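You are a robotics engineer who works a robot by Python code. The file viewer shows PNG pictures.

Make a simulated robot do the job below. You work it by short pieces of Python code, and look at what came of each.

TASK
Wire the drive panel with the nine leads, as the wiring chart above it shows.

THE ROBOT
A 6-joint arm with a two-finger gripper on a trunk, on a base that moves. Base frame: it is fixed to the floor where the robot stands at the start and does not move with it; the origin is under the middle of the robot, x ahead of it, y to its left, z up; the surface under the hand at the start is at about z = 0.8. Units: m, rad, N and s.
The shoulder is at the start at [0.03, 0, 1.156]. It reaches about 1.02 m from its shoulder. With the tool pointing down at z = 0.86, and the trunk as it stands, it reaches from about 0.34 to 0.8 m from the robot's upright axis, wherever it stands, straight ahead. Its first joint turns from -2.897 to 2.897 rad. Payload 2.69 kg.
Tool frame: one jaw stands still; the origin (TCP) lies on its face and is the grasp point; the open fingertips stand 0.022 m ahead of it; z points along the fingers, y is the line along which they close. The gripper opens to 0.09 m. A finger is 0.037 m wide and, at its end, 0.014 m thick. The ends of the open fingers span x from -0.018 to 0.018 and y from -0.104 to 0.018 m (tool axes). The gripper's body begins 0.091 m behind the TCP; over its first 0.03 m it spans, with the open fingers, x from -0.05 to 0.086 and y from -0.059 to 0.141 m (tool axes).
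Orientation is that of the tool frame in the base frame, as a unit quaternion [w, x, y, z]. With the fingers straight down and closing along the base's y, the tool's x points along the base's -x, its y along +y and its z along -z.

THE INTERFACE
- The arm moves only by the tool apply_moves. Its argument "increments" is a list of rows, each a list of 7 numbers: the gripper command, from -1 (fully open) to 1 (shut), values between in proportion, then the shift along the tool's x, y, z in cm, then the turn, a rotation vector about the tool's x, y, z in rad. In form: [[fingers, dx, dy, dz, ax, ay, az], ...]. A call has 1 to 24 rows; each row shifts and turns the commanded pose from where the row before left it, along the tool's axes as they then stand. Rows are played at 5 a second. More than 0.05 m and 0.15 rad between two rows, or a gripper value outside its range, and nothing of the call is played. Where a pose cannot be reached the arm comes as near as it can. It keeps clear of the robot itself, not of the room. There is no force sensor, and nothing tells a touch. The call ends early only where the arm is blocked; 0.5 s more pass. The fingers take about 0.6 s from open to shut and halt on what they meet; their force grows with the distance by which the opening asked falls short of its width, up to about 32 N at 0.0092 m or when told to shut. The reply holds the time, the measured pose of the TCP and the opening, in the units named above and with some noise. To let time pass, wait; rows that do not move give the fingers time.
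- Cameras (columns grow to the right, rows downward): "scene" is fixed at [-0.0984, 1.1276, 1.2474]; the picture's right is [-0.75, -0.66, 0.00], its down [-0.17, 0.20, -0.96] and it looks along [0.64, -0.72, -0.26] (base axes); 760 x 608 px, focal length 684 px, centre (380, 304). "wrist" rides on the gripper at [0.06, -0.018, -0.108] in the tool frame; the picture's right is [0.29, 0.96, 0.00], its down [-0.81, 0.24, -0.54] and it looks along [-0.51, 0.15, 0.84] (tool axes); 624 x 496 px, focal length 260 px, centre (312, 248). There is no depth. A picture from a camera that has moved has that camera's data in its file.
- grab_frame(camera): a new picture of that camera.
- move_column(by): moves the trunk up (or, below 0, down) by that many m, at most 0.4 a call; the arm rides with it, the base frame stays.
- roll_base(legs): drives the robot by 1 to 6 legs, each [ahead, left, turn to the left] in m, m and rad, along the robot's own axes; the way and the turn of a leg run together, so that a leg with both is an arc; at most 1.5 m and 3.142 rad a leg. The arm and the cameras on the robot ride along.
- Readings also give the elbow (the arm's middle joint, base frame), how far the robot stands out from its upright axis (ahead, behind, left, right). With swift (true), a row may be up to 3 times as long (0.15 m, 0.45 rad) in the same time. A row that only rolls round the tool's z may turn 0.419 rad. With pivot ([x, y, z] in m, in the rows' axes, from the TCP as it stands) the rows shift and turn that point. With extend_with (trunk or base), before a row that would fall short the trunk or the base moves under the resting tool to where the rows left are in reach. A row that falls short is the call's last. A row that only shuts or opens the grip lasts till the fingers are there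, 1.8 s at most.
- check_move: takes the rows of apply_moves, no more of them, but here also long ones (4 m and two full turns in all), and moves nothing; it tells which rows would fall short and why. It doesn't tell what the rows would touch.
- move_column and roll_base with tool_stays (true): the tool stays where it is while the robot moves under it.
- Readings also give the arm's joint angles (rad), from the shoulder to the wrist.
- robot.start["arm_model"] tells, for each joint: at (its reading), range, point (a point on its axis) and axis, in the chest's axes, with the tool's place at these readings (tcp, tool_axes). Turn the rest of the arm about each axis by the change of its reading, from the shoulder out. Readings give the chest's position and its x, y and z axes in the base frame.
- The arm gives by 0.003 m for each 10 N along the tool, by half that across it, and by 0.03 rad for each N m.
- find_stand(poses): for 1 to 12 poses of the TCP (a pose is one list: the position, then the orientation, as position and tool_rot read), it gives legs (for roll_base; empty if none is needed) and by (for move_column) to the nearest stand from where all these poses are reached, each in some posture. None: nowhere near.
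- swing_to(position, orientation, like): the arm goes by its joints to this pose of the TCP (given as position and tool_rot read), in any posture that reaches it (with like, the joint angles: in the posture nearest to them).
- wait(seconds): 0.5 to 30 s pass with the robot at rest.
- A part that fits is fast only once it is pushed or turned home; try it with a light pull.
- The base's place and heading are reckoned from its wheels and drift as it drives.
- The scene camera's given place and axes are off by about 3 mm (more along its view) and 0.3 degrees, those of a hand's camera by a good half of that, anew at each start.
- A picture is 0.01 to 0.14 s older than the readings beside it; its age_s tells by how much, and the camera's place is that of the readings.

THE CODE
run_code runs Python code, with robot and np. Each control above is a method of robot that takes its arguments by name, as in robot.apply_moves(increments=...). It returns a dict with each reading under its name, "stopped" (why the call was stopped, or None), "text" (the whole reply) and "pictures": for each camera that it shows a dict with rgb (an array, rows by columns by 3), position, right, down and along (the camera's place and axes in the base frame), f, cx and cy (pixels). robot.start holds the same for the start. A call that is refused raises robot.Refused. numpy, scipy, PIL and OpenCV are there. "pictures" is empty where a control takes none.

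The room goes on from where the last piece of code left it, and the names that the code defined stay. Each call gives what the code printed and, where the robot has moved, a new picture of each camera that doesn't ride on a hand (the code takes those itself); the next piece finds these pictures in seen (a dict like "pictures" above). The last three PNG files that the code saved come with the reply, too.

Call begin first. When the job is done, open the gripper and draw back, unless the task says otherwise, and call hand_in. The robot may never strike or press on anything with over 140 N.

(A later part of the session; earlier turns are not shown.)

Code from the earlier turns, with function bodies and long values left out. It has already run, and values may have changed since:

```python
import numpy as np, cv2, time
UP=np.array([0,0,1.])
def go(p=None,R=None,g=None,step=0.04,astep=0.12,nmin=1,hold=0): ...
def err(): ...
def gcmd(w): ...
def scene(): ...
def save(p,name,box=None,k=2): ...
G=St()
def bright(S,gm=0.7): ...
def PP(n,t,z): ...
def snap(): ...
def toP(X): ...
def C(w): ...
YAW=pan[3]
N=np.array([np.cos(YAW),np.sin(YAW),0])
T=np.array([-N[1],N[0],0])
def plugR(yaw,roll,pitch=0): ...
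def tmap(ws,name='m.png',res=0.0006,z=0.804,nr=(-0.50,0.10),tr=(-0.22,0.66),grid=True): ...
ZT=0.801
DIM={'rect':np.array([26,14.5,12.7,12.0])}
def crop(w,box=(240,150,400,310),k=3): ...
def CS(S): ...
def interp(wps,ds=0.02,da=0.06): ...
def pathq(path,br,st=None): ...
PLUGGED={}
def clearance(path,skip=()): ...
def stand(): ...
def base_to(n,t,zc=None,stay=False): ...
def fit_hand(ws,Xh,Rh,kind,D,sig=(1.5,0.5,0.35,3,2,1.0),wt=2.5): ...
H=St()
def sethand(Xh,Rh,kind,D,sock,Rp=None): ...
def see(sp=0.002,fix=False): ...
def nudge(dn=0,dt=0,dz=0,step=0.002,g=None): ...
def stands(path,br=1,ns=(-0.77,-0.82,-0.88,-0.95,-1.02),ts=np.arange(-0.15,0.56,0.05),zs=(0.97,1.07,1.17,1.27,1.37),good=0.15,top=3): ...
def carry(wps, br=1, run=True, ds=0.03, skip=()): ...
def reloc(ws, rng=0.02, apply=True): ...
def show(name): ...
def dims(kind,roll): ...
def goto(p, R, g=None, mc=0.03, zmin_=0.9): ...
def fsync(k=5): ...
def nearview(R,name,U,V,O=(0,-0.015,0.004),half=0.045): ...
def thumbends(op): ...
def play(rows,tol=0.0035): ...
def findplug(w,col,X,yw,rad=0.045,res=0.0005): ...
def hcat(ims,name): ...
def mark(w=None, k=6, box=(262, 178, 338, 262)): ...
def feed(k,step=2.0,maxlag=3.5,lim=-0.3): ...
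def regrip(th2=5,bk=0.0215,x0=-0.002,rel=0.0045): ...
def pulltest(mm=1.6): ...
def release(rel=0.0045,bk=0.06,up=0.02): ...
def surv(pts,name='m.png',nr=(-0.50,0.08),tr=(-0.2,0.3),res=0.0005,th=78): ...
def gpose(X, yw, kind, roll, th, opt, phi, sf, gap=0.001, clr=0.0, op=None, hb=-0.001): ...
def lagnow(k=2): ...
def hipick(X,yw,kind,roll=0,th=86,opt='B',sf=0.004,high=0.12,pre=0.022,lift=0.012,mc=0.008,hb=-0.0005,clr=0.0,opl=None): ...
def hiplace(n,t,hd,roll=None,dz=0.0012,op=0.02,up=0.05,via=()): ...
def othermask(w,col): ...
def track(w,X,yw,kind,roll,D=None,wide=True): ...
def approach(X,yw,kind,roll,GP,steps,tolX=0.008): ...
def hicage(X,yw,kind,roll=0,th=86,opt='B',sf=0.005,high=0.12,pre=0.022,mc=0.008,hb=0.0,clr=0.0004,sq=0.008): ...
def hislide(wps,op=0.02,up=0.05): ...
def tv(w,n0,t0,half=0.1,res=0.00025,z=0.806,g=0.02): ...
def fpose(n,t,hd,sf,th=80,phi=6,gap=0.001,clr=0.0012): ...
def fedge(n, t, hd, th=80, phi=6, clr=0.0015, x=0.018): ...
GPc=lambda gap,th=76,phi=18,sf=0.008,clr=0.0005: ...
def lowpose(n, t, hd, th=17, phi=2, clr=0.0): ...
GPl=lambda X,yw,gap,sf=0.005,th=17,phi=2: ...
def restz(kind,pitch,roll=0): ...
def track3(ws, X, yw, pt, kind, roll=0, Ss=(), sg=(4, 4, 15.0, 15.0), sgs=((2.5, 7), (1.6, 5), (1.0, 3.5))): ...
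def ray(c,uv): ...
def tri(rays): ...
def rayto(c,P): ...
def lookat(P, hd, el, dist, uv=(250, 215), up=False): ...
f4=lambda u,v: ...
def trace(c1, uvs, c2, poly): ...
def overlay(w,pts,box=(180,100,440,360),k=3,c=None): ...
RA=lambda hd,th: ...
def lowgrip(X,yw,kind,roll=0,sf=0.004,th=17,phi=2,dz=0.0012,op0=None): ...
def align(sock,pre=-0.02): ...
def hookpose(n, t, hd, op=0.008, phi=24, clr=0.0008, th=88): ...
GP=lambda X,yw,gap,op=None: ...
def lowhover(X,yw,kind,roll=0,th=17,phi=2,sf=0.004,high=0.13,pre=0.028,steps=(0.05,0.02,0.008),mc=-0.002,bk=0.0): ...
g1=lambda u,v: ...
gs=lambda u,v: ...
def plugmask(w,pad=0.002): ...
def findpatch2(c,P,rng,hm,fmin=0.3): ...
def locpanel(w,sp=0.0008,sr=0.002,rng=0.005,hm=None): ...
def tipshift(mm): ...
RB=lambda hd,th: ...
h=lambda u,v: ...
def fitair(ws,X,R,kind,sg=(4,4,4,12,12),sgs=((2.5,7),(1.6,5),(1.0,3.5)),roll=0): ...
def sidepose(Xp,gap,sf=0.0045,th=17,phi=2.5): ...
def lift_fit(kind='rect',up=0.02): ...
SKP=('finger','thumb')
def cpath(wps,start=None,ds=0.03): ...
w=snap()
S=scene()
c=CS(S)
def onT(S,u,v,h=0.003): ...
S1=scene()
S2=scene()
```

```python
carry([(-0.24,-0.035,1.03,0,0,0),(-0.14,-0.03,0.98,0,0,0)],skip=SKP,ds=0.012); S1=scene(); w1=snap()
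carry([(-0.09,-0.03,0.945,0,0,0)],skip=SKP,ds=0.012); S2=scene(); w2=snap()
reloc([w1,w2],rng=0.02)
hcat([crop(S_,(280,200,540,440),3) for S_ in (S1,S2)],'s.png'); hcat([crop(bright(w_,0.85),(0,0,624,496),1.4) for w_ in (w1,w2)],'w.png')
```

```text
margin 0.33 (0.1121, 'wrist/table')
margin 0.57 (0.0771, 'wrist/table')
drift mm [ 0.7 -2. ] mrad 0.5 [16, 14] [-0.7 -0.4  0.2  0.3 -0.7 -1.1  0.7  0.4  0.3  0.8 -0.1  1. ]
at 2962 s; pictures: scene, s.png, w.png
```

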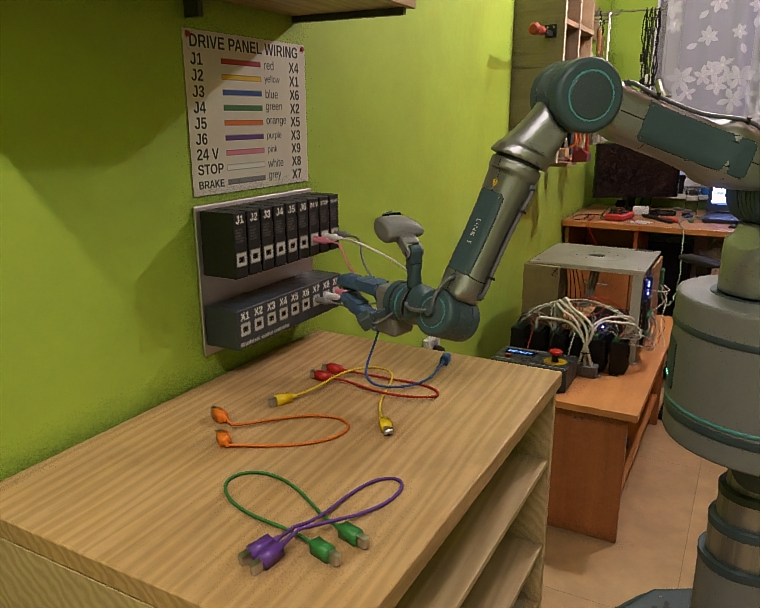

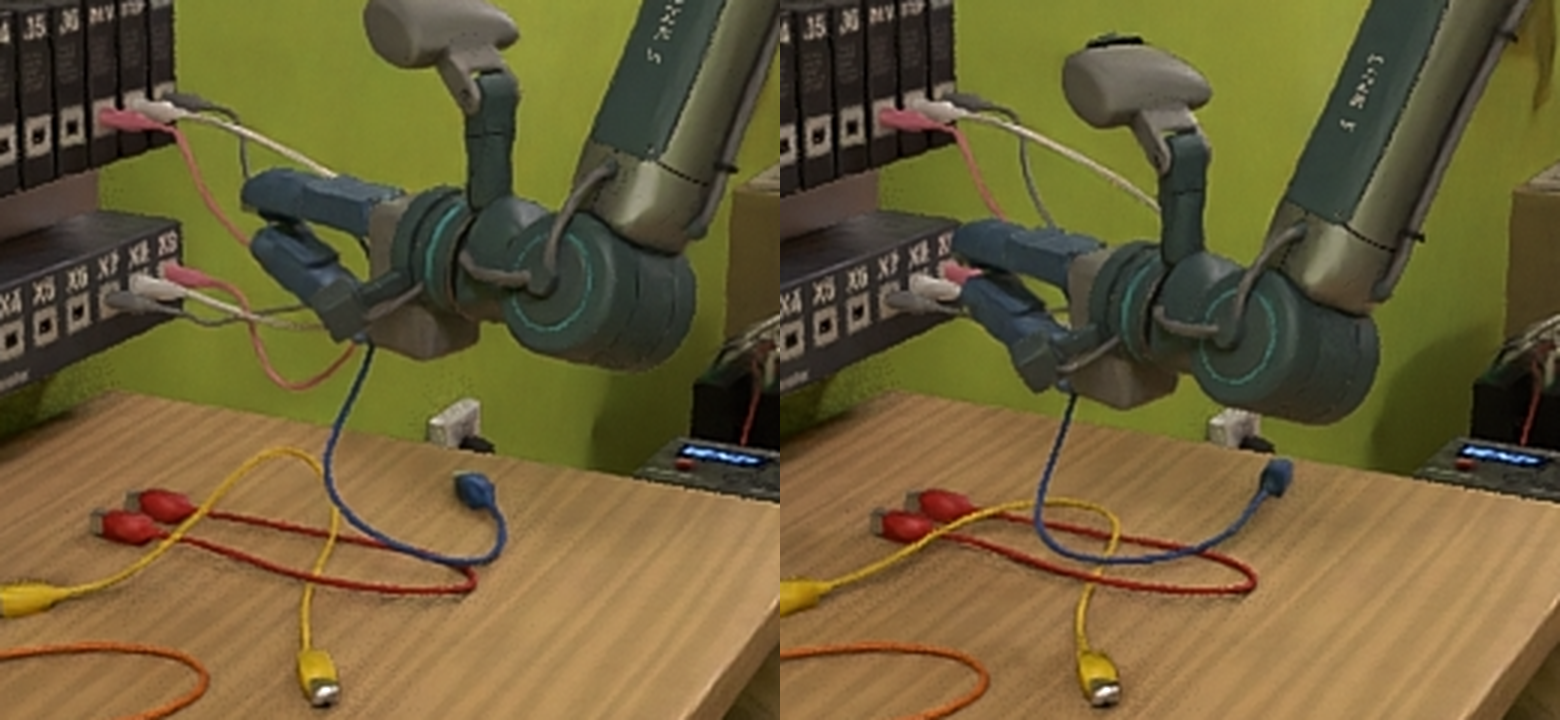

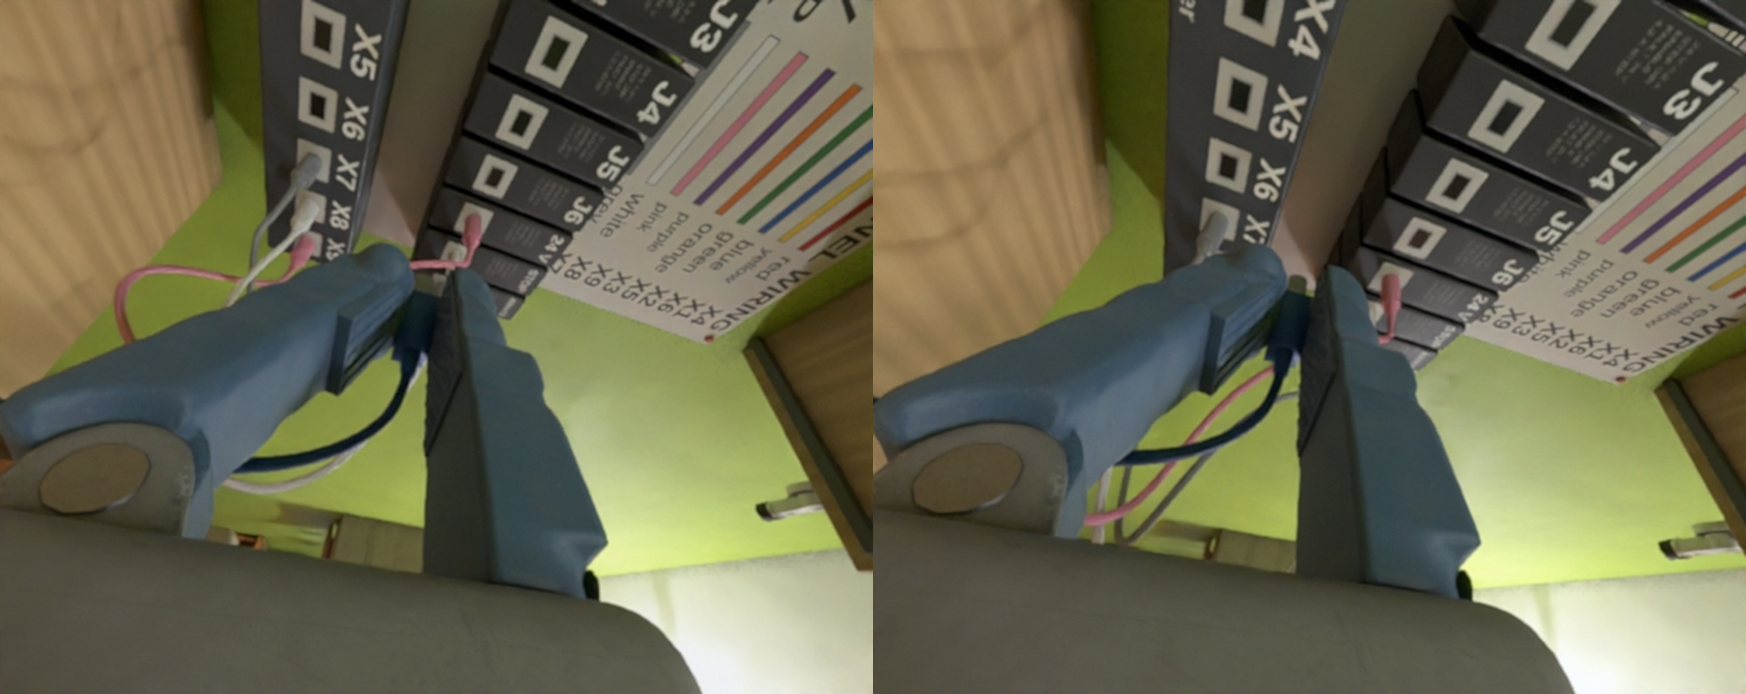

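```python
Xh,Rh,x,ims=fit_hand([w1,w2],H.X0,H.R0,'rect',DIM['rect'],sig=(1.5,0.5,0.7,3,2,1.2)); print(x.round(2),(Xh*1000).round(1),(H.X*1000).round(1),(H.X0*1000).round(1)); hcat(ims,'f.png')
sethand((H.X+Xh)/2,H.R,'rect',DIM['rect'],'X6',plugR(YAW,0)); H.Wd=0.0127
print(see(0.004,True)); align('X6')
```

```text
[ 0.34  0.29  0.67  0.4  -0.16 -0.39] [-4.8 -5.8 26. ] [-6.  -5.7 26.5] [-4.2 -6.  25.4]
tip [-77.9   3.5  48.9] lag [-1.1 -1.9 -2. ] rot [-3.  3.  6.] k 14 rms 0.06 open 0.0120
tip [-19.5   0.8   0.3] lag [-0.7 -0.9 -1.7] rot [-4.  2.  6.] k 9 rms 0.09 open 0.0120
3 tip [-8.  -0.2  0.4] lag [-0.6 -1.2 -2.1] rot [-3.  3.  5.] k 9 rms 0.12 open 0.0120
2 tip [-3.8  0.1  0.1] lag [-0.8 -0.6 -2.3] rot [-3.  4.  5.] k 8 rms 0.10 open 0.0120
at 2968 s; pictures: scene, f.png, w.png
```

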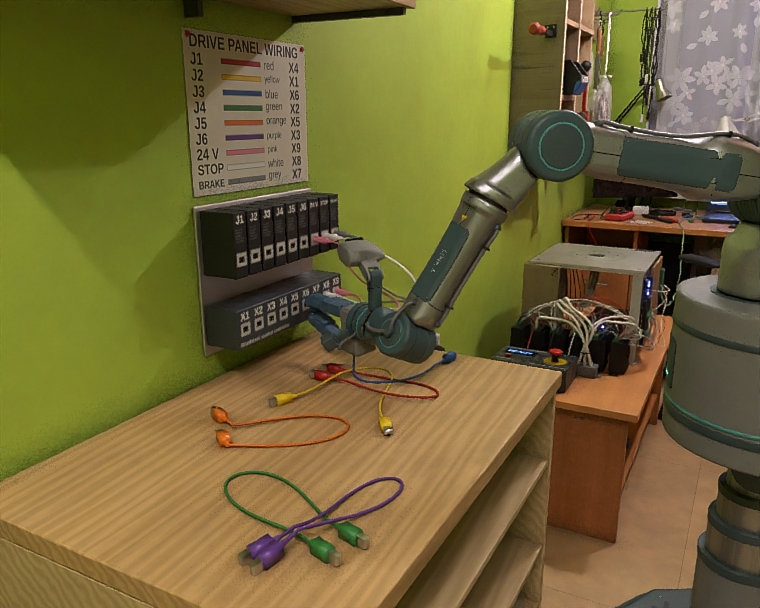

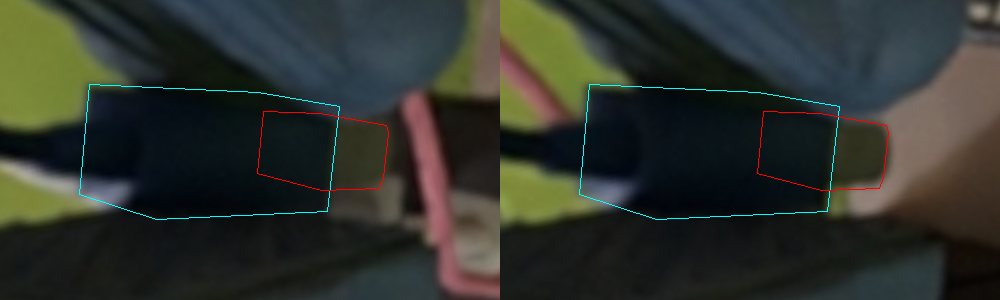

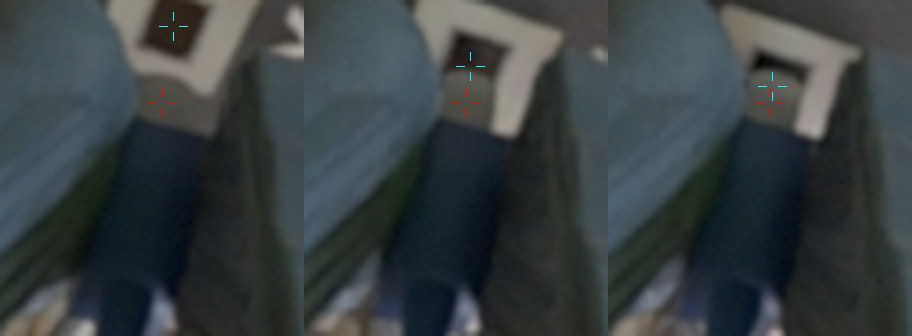

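```python
G.push=True; H.lag0=H.lag.copy(); ims=[]; feed(8,lim=0.0); hcat(ims[-6:],'w.png')
```

```text
tip [-2.1  0.2  0.5] lag [-1.1 -0.5 -1.9] rot [-4.  3.  5.] k 8 rms 0.10 open 0.0120 dlag [-0.3  0.1  0.3] corner -10.3
tip [ 0.5 -0.2  0.2] lag [-0.5 -0.9 -2.2] rot [-4.  3.  6.] k 7 rms 0.11 open 0.0120 dlag [ 0.3 -0.3  0.1] corner -7.7
tip [ 1.5 -0.1  0.4] lag [-1.4 -0.8 -2. ] rot [-4.  3.  6.] k 10 rms 0.04 open 0.0120 dlag [-0.7 -0.2  0.3] corner -6.7
tip [2.9 0.1 0.4] lag [-2.1 -0.6 -1.9] rot [-4.  4.  5.] k 10 rms 0.08 open 0.0120 dlag [-1.3  0.   0.3] corner -5.3
tip [4.9 0.1 0.4] lag [-2.1 -0.6 -2. ] rot [-3.  4.  6.] k 10 rms 0.04 open 0.0120 dlag [-1.3 -0.   0.3] corner -3.3
tip [6.1 0.1 0.5] lag [-2.8 -0.5 -1.9] rot [-3.  4.  3.] k 10 rms 0.04 open 0.0120 dlag [-2.1  0.   0.3] corner -2.1
tip [7.2 0.1 0.4] lag [-3.7 -0.5 -1.9] rot [-3.  4.  3.] k 10 rms 0.04 open 0.0120 dlag [-2.9  0.1  0.3] corner -0.9
tip [8.1 0.1 0.4] lag [-4.7 -0.4 -1.9] rot [-4.  4.  0.] k 10 rms 0.07 open 0.0120 dlag [-3.9  0.2  0.3] corner 0.1
at 2973 s; pictures: scene, w.png
```

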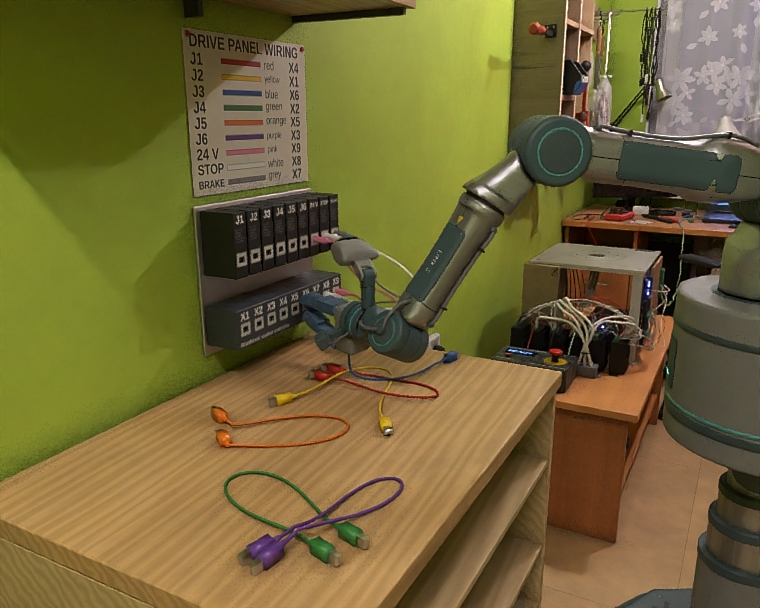

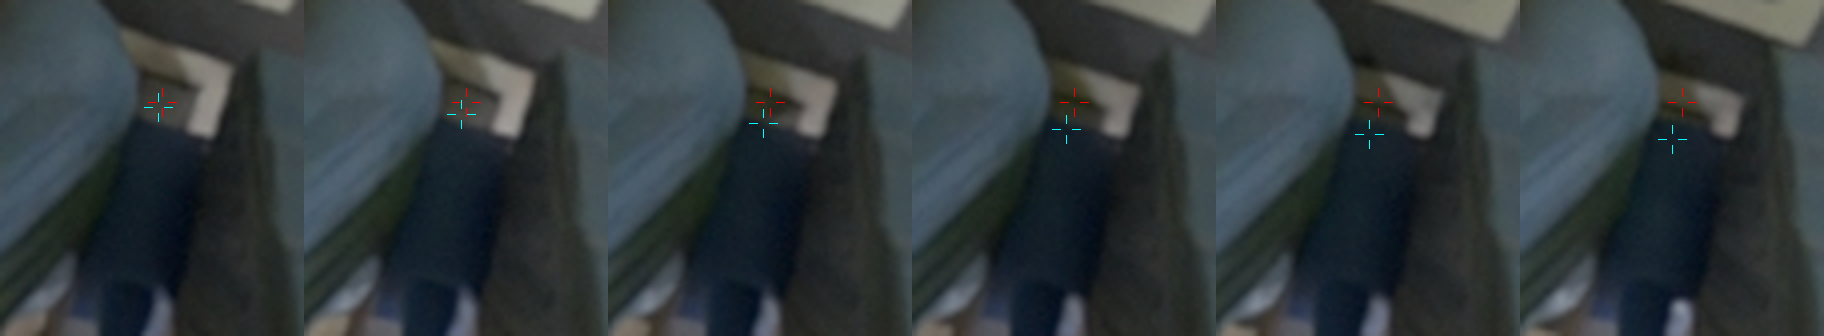

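```python
nudge(-3.0); print(see()); regrip(th2=8); ims=[mark(H.wrel,k=4),mark(k=4)]
H.lag0=H.lag.copy(); feed(8,1.5,maxlag=7,lim=0.5); hcat(ims[:2]+ims[-4:],'w.png')
```

```text
tip [8.1 0.1 0.4] lag [-1.8 -0.4 -2. ] rot [-3.  4.  2.] k 11 rms 0.05 open 0.0120
before closing tip [ 8.6 -0.1  0.9] lag [-0.3 -0.7 -2.1] rot [-2. -1. -1.] k 11 rms 0.10 open 0.0171
closed 0.0126 0.0115 tip [ 8.  -0.1  0.9] lag [-0.9 -0.6 -2. ] rot [-2.  2. -3.] k 11 rms 0.10 open 0.0115 corner -5.4
tip [ 8.  -0.1  0.9] lag [-2.4 -0.6 -2. ] rot [-3.  2. -3.] k 11 rms 0.11 open 0.0115 dlag [-1.5  0.   0. ] corner -5.4
tip [ 8.  -0.1  0.9] lag [-3.9 -0.6 -2. ] rot [-4.  2. -4.] k 11 rms 0.10 open 0.0115 dlag [-3.  0. -0.] corner -5.4
tip [ 8.1 -0.1  0.8] lag [-5.3 -0.5 -2.1] rot [-5.  2. -5.] k 11 rms 0.10 open 0.0115 dlag [-4.4  0.1 -0.1] corner -5.3
tip [ 9.9 -0.   0.6] lag [-5.  -0.4 -2.3] rot [-5.  2. -6.] k 11 rms 0.10 open 0.0115 dlag [-4.1  0.2 -0.3] corner -3.4
tip [11.3  0.   0.5] lag [-5.1 -0.4 -2.3] rot [-5.  2. -5.] k 10 rms 0.10 open 0.0115 dlag [-4.2  0.2 -0.3] corner -2.0
tip [12.2 -0.   0.5] lag [-5.7 -0.4 -2.3] rot [-5.  2. -5.] k 9 rms 0.10 open 0.0115 dlag [-4.8  0.2 -0.3] corner -1.2
tip [12.2  0.   0.5] lag [-7.1 -0.4 -2.4] rot [-5.  2. -5.] k 10 rms 0.09 open 0.0115 dlag [-6.2  0.2 -0.4] corner -1.1
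tip [12.3 -0.   0.4] lag [-8.5 -0.4 -2.4] rot [-5.  3. -5.] k 10 rms 0.09 open 0.0115 dlag [-7.6  0.2 -0.4] corner -1.0
at 2984 s; pictures: scene, w.png
```

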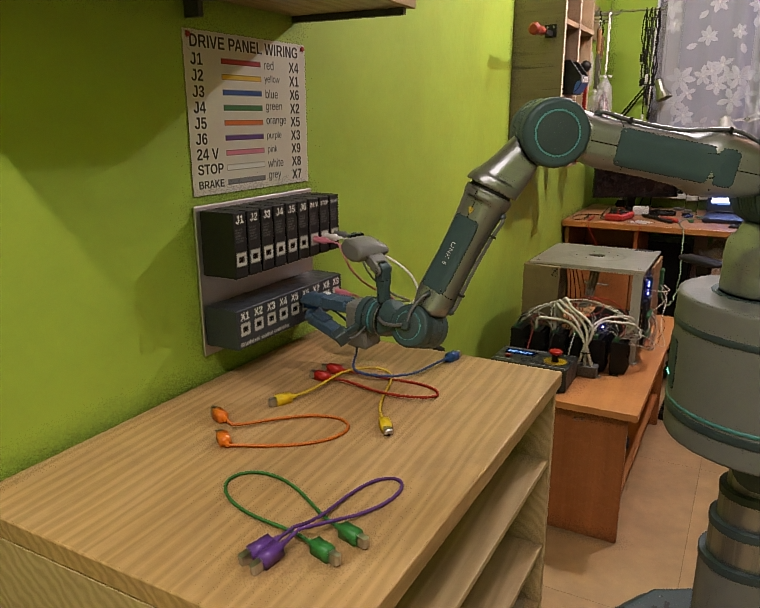

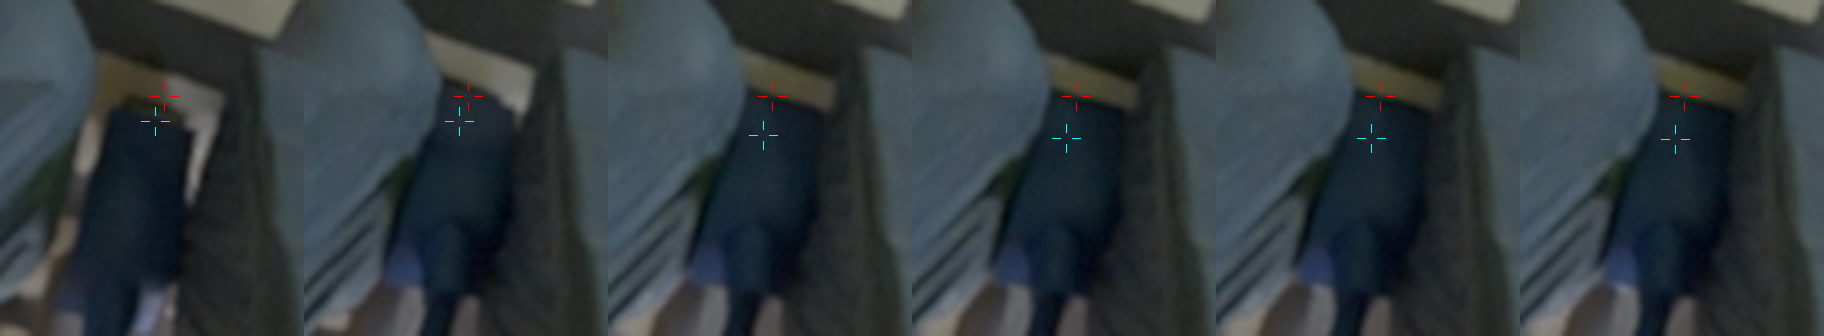

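```python
d=pulltest(); print(d)
if d<0.6:
    y=G.cR[:,1].copy(); go(g=gcmd(H.Wd+0.0045),hold=3); go(G.cp+y*0.0015); go(G.cp-N*0.02+T*0.004,step=0.008); go(G.cp-N*0.012+T*0.025,step=0.008); H.wend=snap(); G.push=False; PLUGGED[H.sock]=H.col
    go(G.cp-N*0.01+T*0.03+UP*0.01,step=0.01); w=snap()
    hcat([crop(bright(H.wend,0.7),(150,100,450,400),2.6),crop(bright(w,0.7),(150,100,450,400),2.6)],'w.png'); print(PLUGGED, toP(G.cp))
```

```text
home 12.3, unloaded 12.3, pulled 12.3 dlag [ 1.5 -0.1 -0.5]
again home 12.3
0.05420263635191347
{'X8': 'white', 'J8': 'white', 'X7': 'grey', 'J9': 'grey', 'X9': 'pink', 'J7': 'pink', 'X6': 'blue'} [-0.0665  0.0296  0.9137]
at 2993 s; pictures: scene, w.png
```

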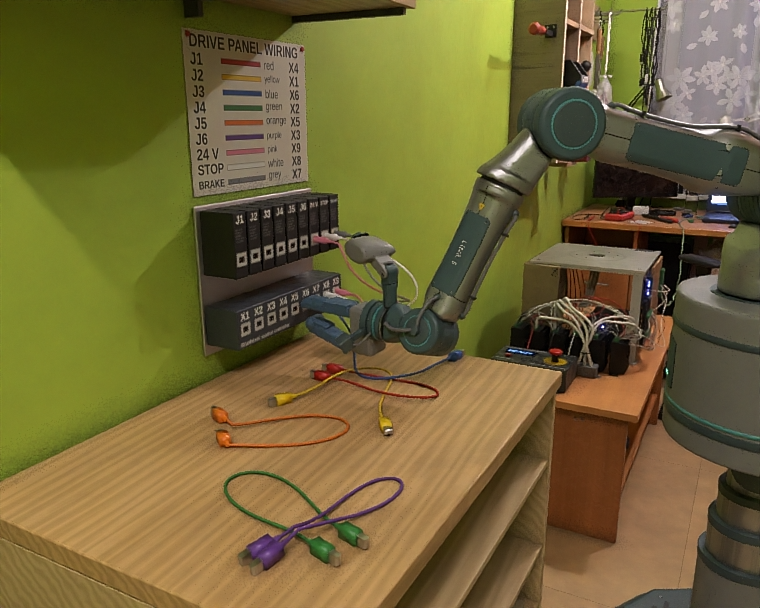

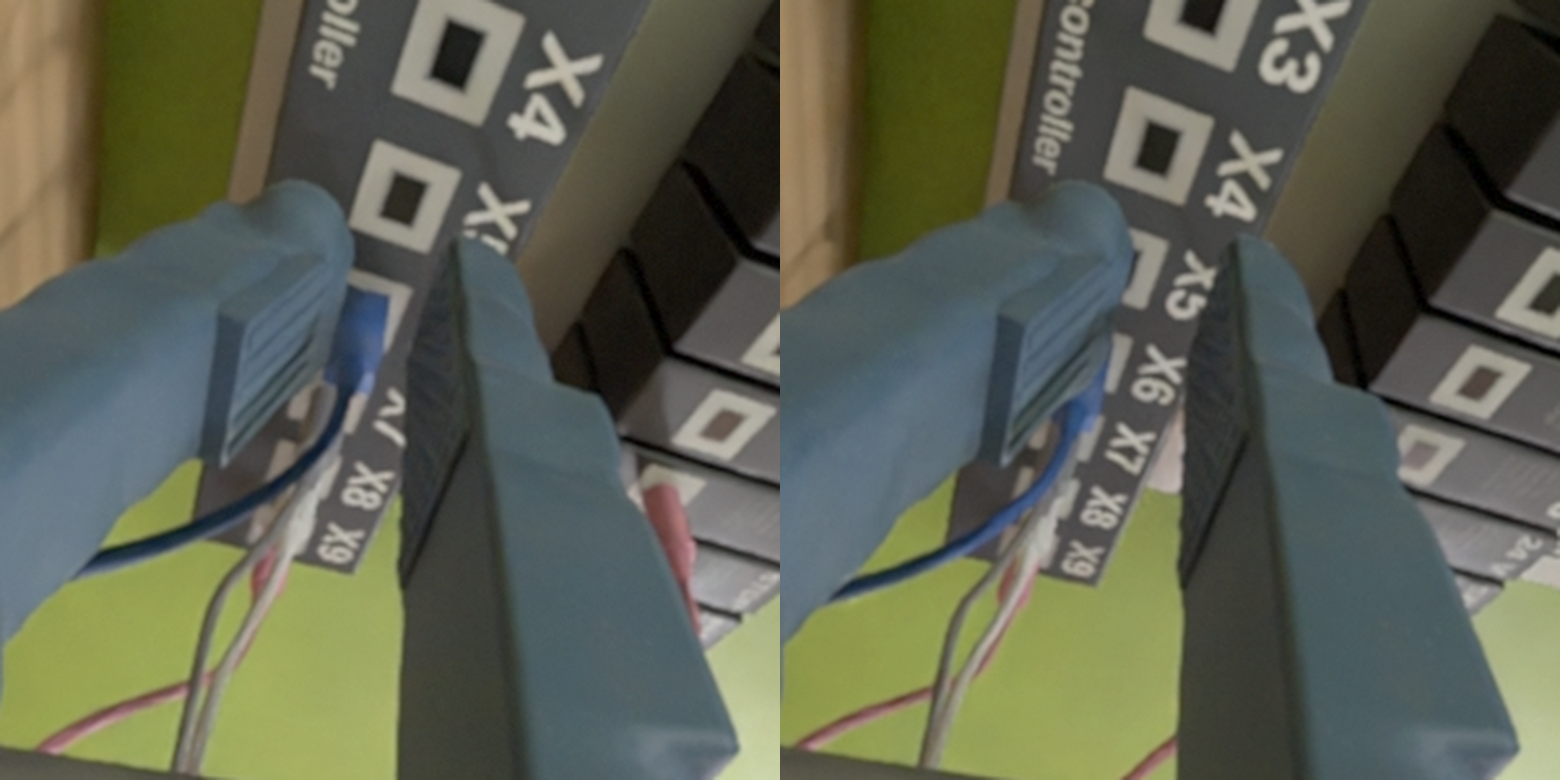

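```python
fsync(); go(G.cp+T*0.04+UP*0.03-N*0.02,step=0.015); go(G.cp+UP*0.10-N*0.04,step=0.02)
def survA(pts,nr=(-0.50,0.08),tr=(-0.2,0.62),res=0.0005,th=50,hd=0):
    ws=[]
    for p_ in pts: goto(PP(*p_),RA(hd,th),g=-1); ws.append(snap())
    tmap(ws,'m.png',res,nr=nr,tr=tr); return ws
WS=survA(((-0.25,0.0,1.0),(-0.13,0.10,1.0),(-0.08,0.28,0.97)),tr=(-0.2,0.45))
```

```text
resync [-0.3 -0.2  0.6] [ 4.2  3.2 -2.8]
Traceback (most recent call last):
  File "code367", line 6, in <module>
    WS=survA(((-0.25,0.0,1.0),(-0.13,0.10,1.0),(-0.08,0.28,0.97)),tr=(-0.2,0.45))
  File "code367", line 4, in survA
    for p_ in pts: goto(PP(*p_),RA(hd,th),g=-1); ws.append(snap())
                   ~~~~^^^^^^^^^^^^^^^^^^^^^^^^
  File "code230", line 16, in goto
    if margin(q1)<0.02: raise RuntimeError('out of reach')
                        ^^^^^^^^^^^^^^^^^^^^^^^^^^^^^^^^^^
RuntimeError: out of reach
at 3002 s; pictures: scene
```

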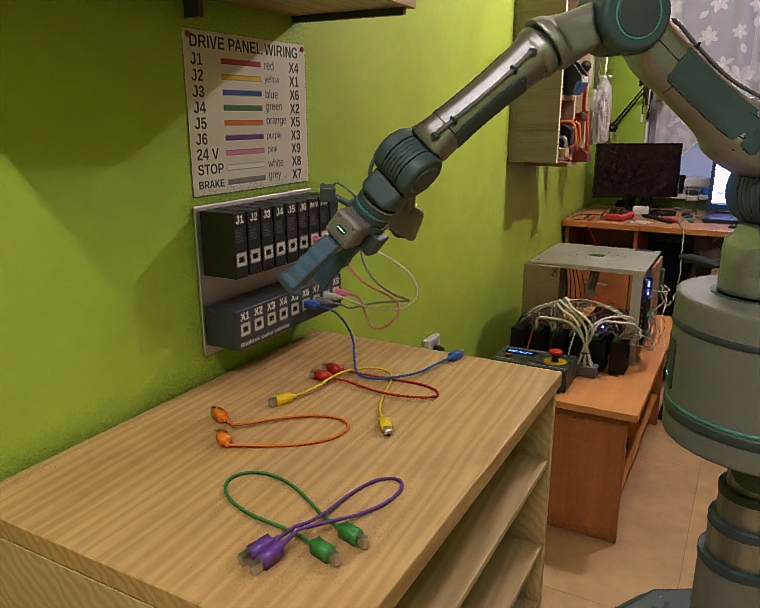

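```python
def regA(t0=0.06):
    ws=[]
    for p_ in ((-0.14,t0+0.05,1.08),(-0.15,t0-0.03,1.07)):
        goto(PP(*p_),RA(0,15),g=-1); ws.append(snap())
    return reloc(ws)
go(PP(-0.22,0.05,1.10),RA(0,35),step=0.03); base_to(-0.785,-0.18,1.08); regA()
WS=survA(((-0.25,0.0,1.0),(-0.15,0.10,1.0),(-0.08,0.28,0.97),(-0.15,0.33,0.97)),tr=(-0.2,0.45))
```

```text
drift mm [-0.6  2.3] mrad -1.6 [29, 36] [ 0.9  0.6 -0.9 -0.5 -1.5  0.1 -0.9 -0.6 -0.7  0.3  1.1  0.1]
at 3014 s; pictures: scene, m.png
```

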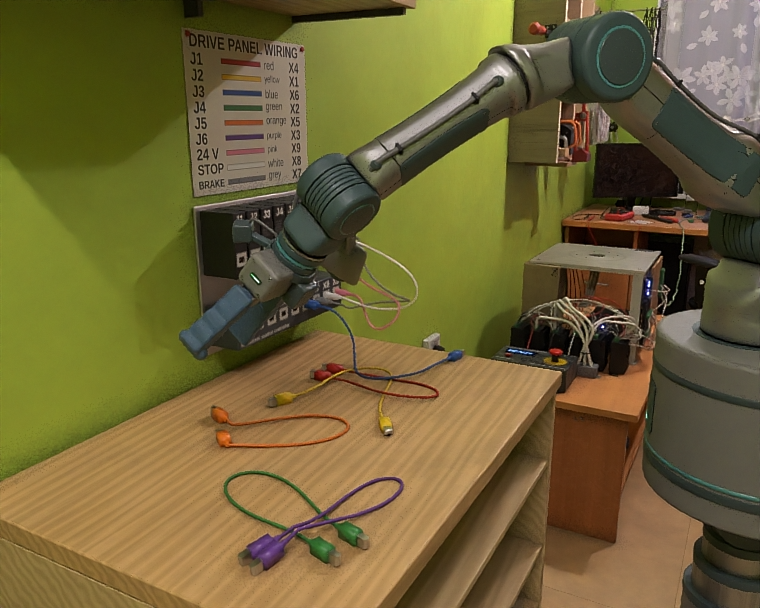

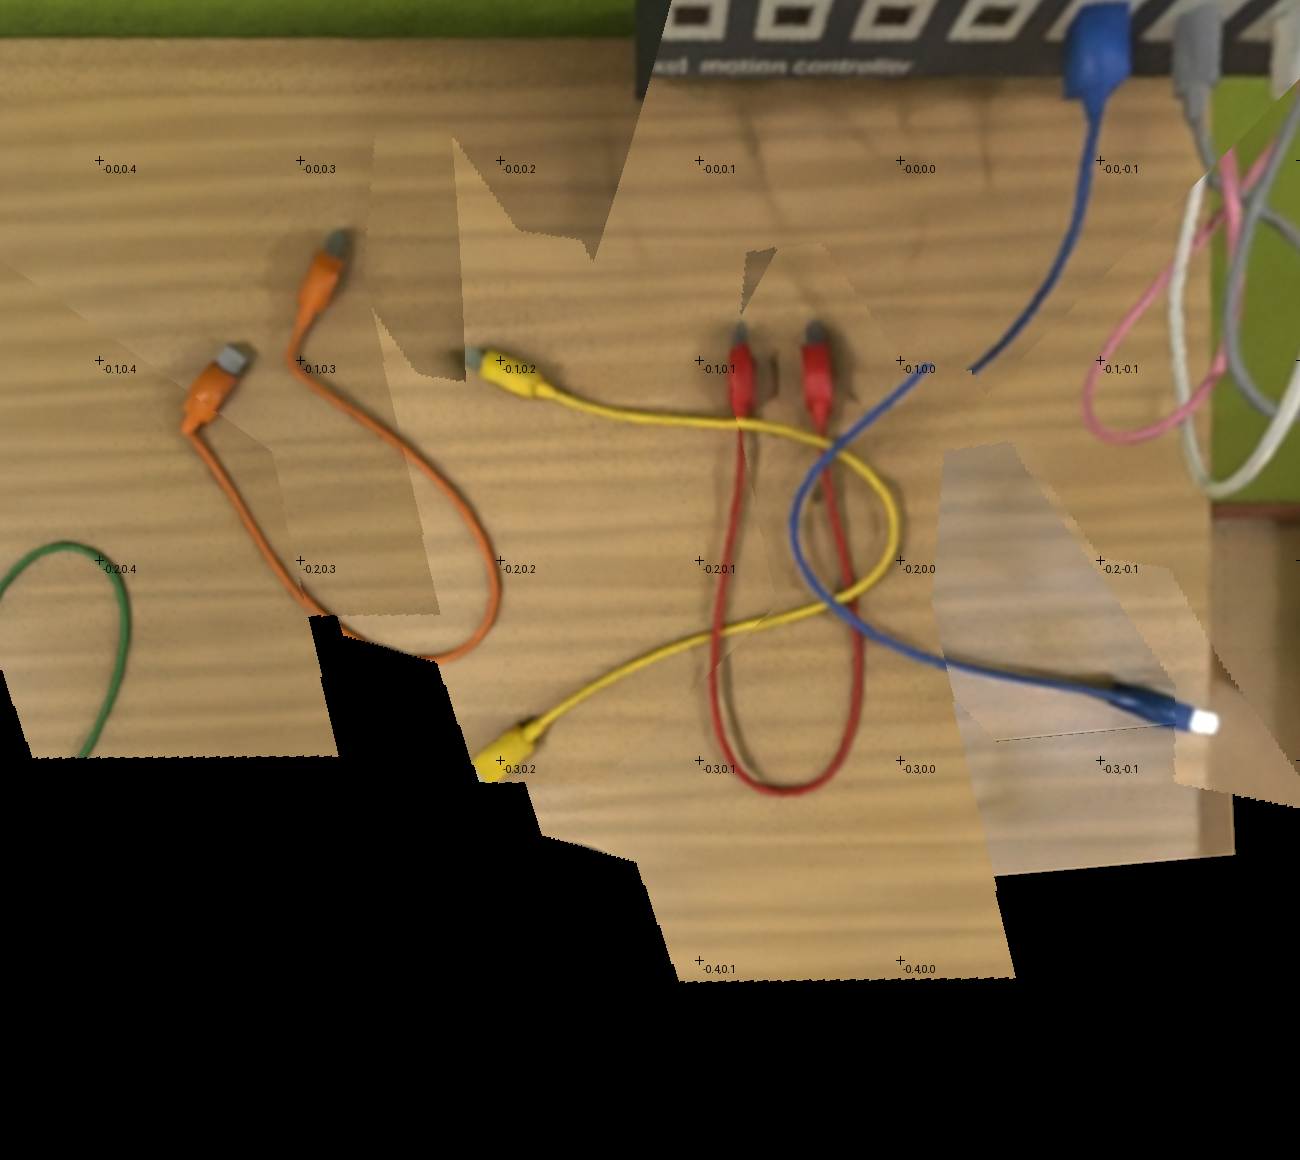

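```python
def hicheck(a,b,kind='rect',roll=np.pi/2,ths=(86,),**k):
    Wd,Hh=dims(kind,roll)
    for opt in 'AB':
        for th in ths:
            ps=[gpose(PP(n,t,ZT+Hh/2),YAW+np.radians(hd),kind,roll,th,opt,None,0.004,0.001,0.0,Wd,-0.0005) for n,t,hd in (a,b)]
            path=interp([(ps[0][0]+UP*0.12,ps[0][1]),ps[0][:2],ps[1][:2],(ps[1][0]+UP*0.08,ps[1][1])])
            print(opt,th,'phi %.0f'%ps[0][2],'here %.2f'%pathq(path,1)[0],clearance(path,SKP),stands(path,ts=np.arange(-0.35,0.56,0.05),**k))
hicheck((-0.278,-0.142,-105),(-0.415,-0.075,-170))
```

```text
A 86 phi 20 here 0.25 (0.0813, 'body/table') [(0.25, (-0.783, -0.179, 1.081)), (0.25, (-0.783, -0.179, 1.07)), (0.26, (-0.783, -0.179, 1.17))]
B 86 phi 20 here -1.00 (0.0813, 'body/table') [(0.22, (-0.783, -0.179, 1.37)), (0.14, (-0.783, -0.179, 1.27)), (0.16, (-0.77, -0.2, 1.27))]
at 3014 s; pictures: none, as the robot has not moved
```

```python
H.col='blue'
goto(PP(-0.25,0.0,1.08),RA(0,60),g=-1)
hipick(PP(-0.278,-0.141,ZT+0.00725),YAW+np.radians(-104),'rect',np.pi/2,th=86,opt='A',high=0.14)
```

```text
phi 14.7 margin 0.73 (0.0722, 'body/table')
0.05 [-0.2771 -0.1359  0.8083] -104.4 0.31
0.022 [-0.2769 -0.1381  0.8083] -104.7 0.31
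at [-0.3 -0.8  1.1] [ 0.5 -0.6  0.5] phi 21.4 openings [0.0148, 0.013, 0.0123, 0.0123]
at 3031 s; pictures: scene, f.png, w.png
```

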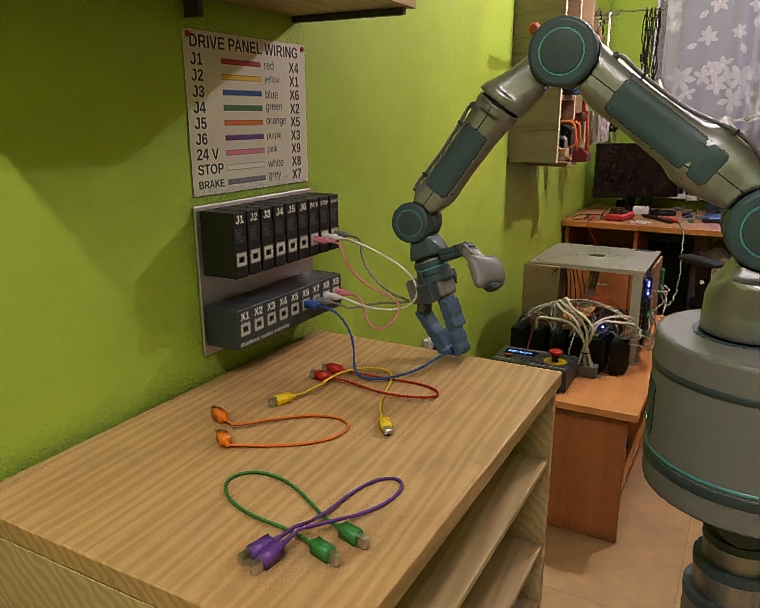

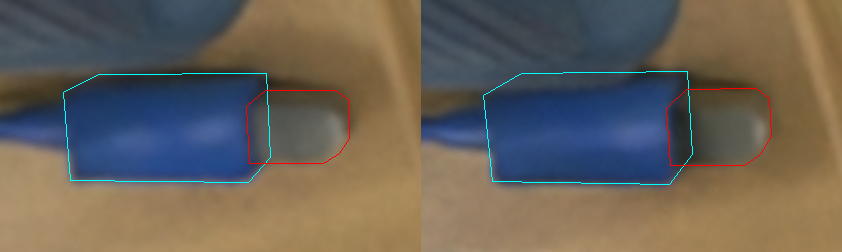

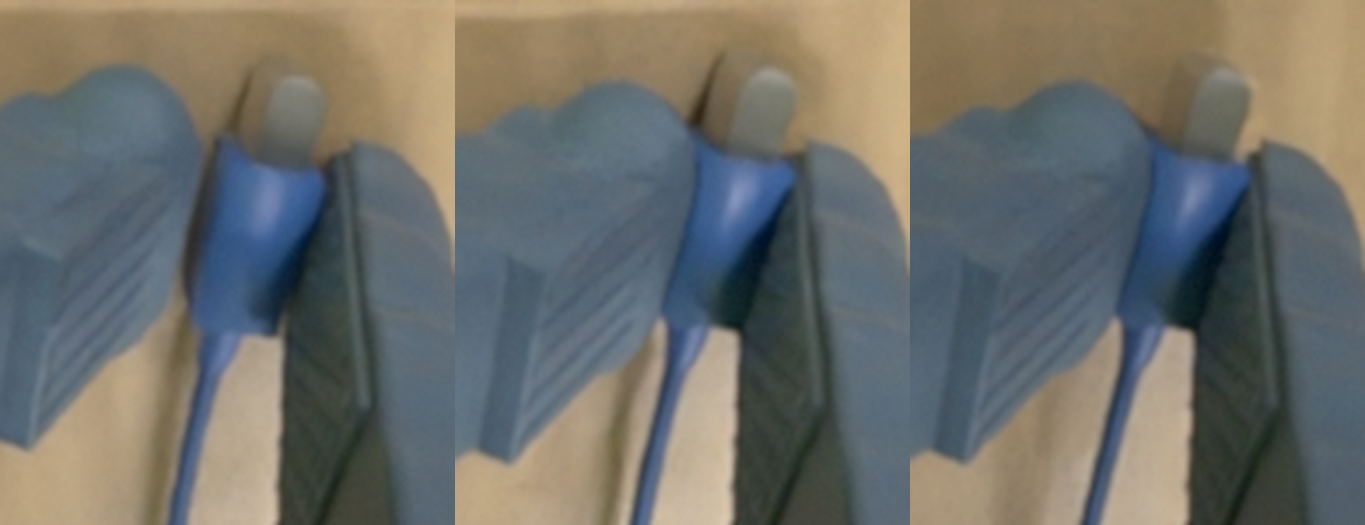

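```python
XB,yB=hiplace(-0.425,-0.085,-160,via=[(-0.29,-0.13,0.85,-110),(-0.38,-0.10,0.85,-145)])
```

```text
margin 0.26 (0.09, 'wrist/J9')
placed [-0.4255 -0.0858  0.8083] -168.3 0.35
at 3039 s; pictures: scene, s.png
```

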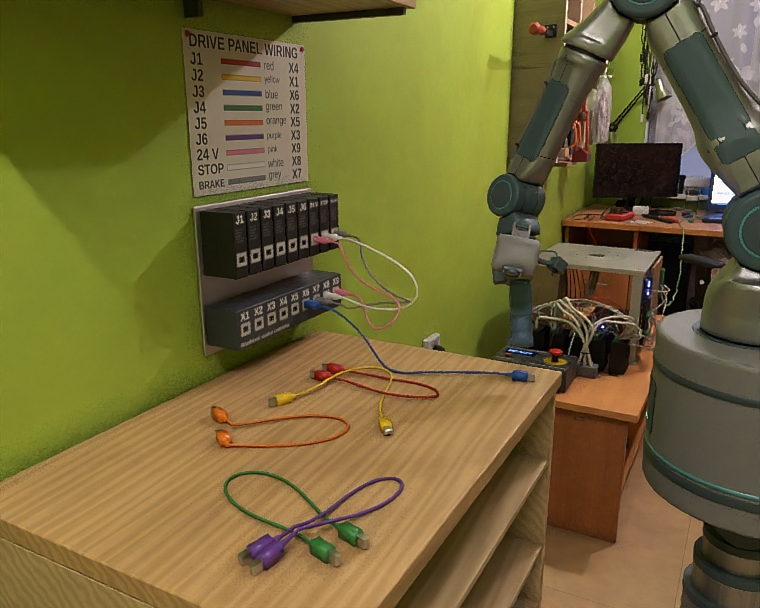

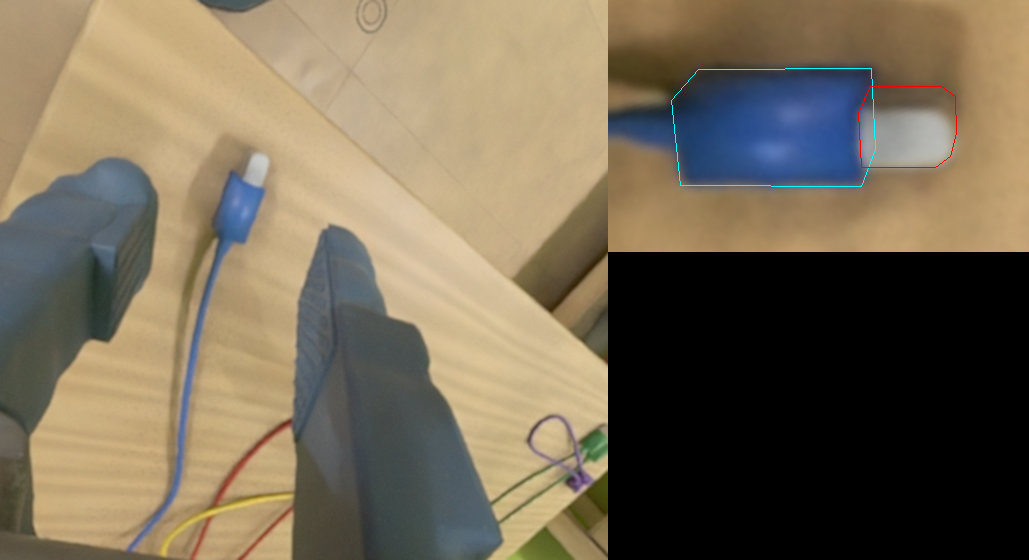

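```python
go(G.cp+UP*0.08,step=0.03)
goto(PP(-0.30,0.02,1.0),RA(-60,70),g=-1)
goto(PP(-0.19,0.05,0.90),RA(0,62),g=-1); w1=snap()
goto(PP(-0.08,0.28,0.89),RA(-20,55),g=-1); w2=snap()
hcat([crop(bright(w1,0.9),(100,60,480,400),2.5),crop(bright(w2,0.9),(100,60,480,400),2.5)],'w.png')
```

```text
at 3049 s; pictures: scene, w.png
```

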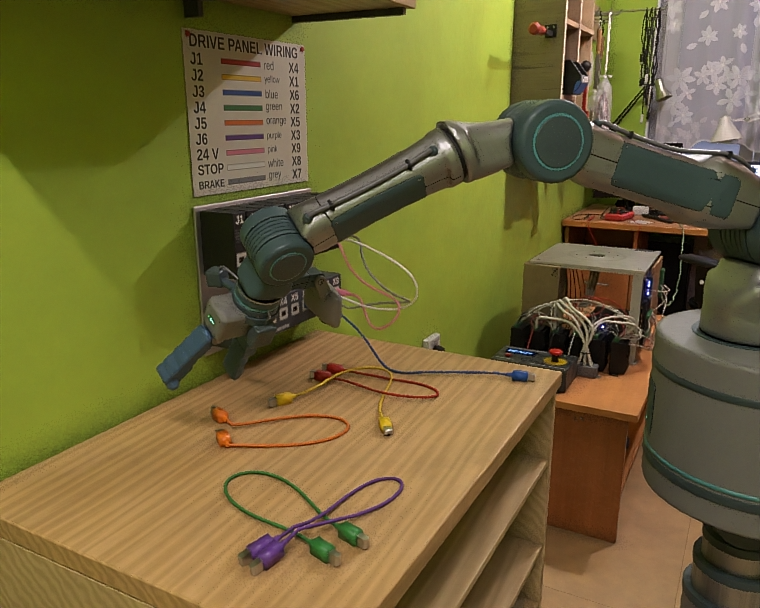

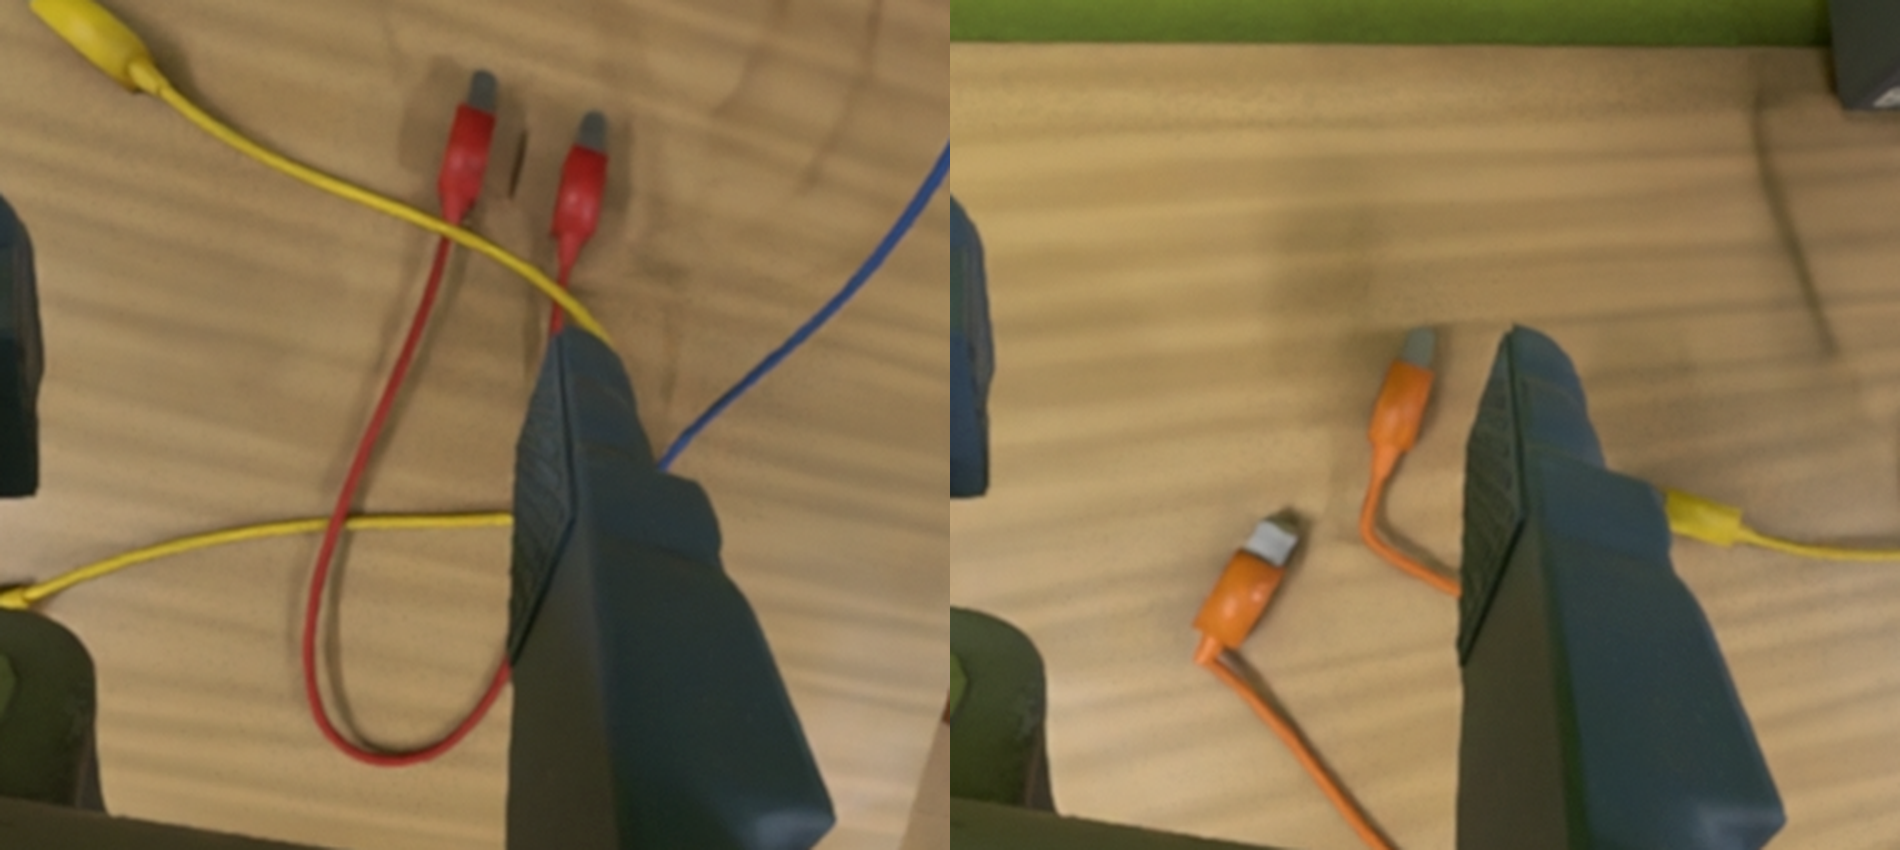

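```python
H.col='orange'
X0_,y0_=findplug(w2,'orange',PP(-0.047,0.286,ZT+0.00725),YAW+np.radians(-22),rad=0.025); print(toP(X0_),np.degrees(y0_-YAW))
r=[track(w2,X0_,y0_,'rect',ro) for ro in (np.pi/2,0)]; print([(toP(a[0]),np.degrees(a[1]-YAW).round(1),round(a[3],2)) for a in r])
X_,y_=lowhover(r[0][0],r[0][1],'rect',np.pi/2,th=21,phi=2,sf=0.004,pre=0.026,high=0.09)
```

```text
[-0.05    0.2762  0.8083] -59.91317619437941
[(array([-0.0511,  0.285 ,  0.8083]), np.float64(-23.5), np.float64(0.38)), (array([-0.0508,  0.2849,  0.8074]), np.float64(-23.2), np.float64(0.33))]
margin 0.40 (0.0085, 'block/table')
0.05 [-0.0516  0.2857  0.8083] -23.7 0.42
0.02 [-0.0521  0.2856  0.8083] -22.5 0.42
0.008 [-0.0507  0.2862  0.8083] -22.1 0.44
at 3054 s; pictures: scene, f.png, w.png
```

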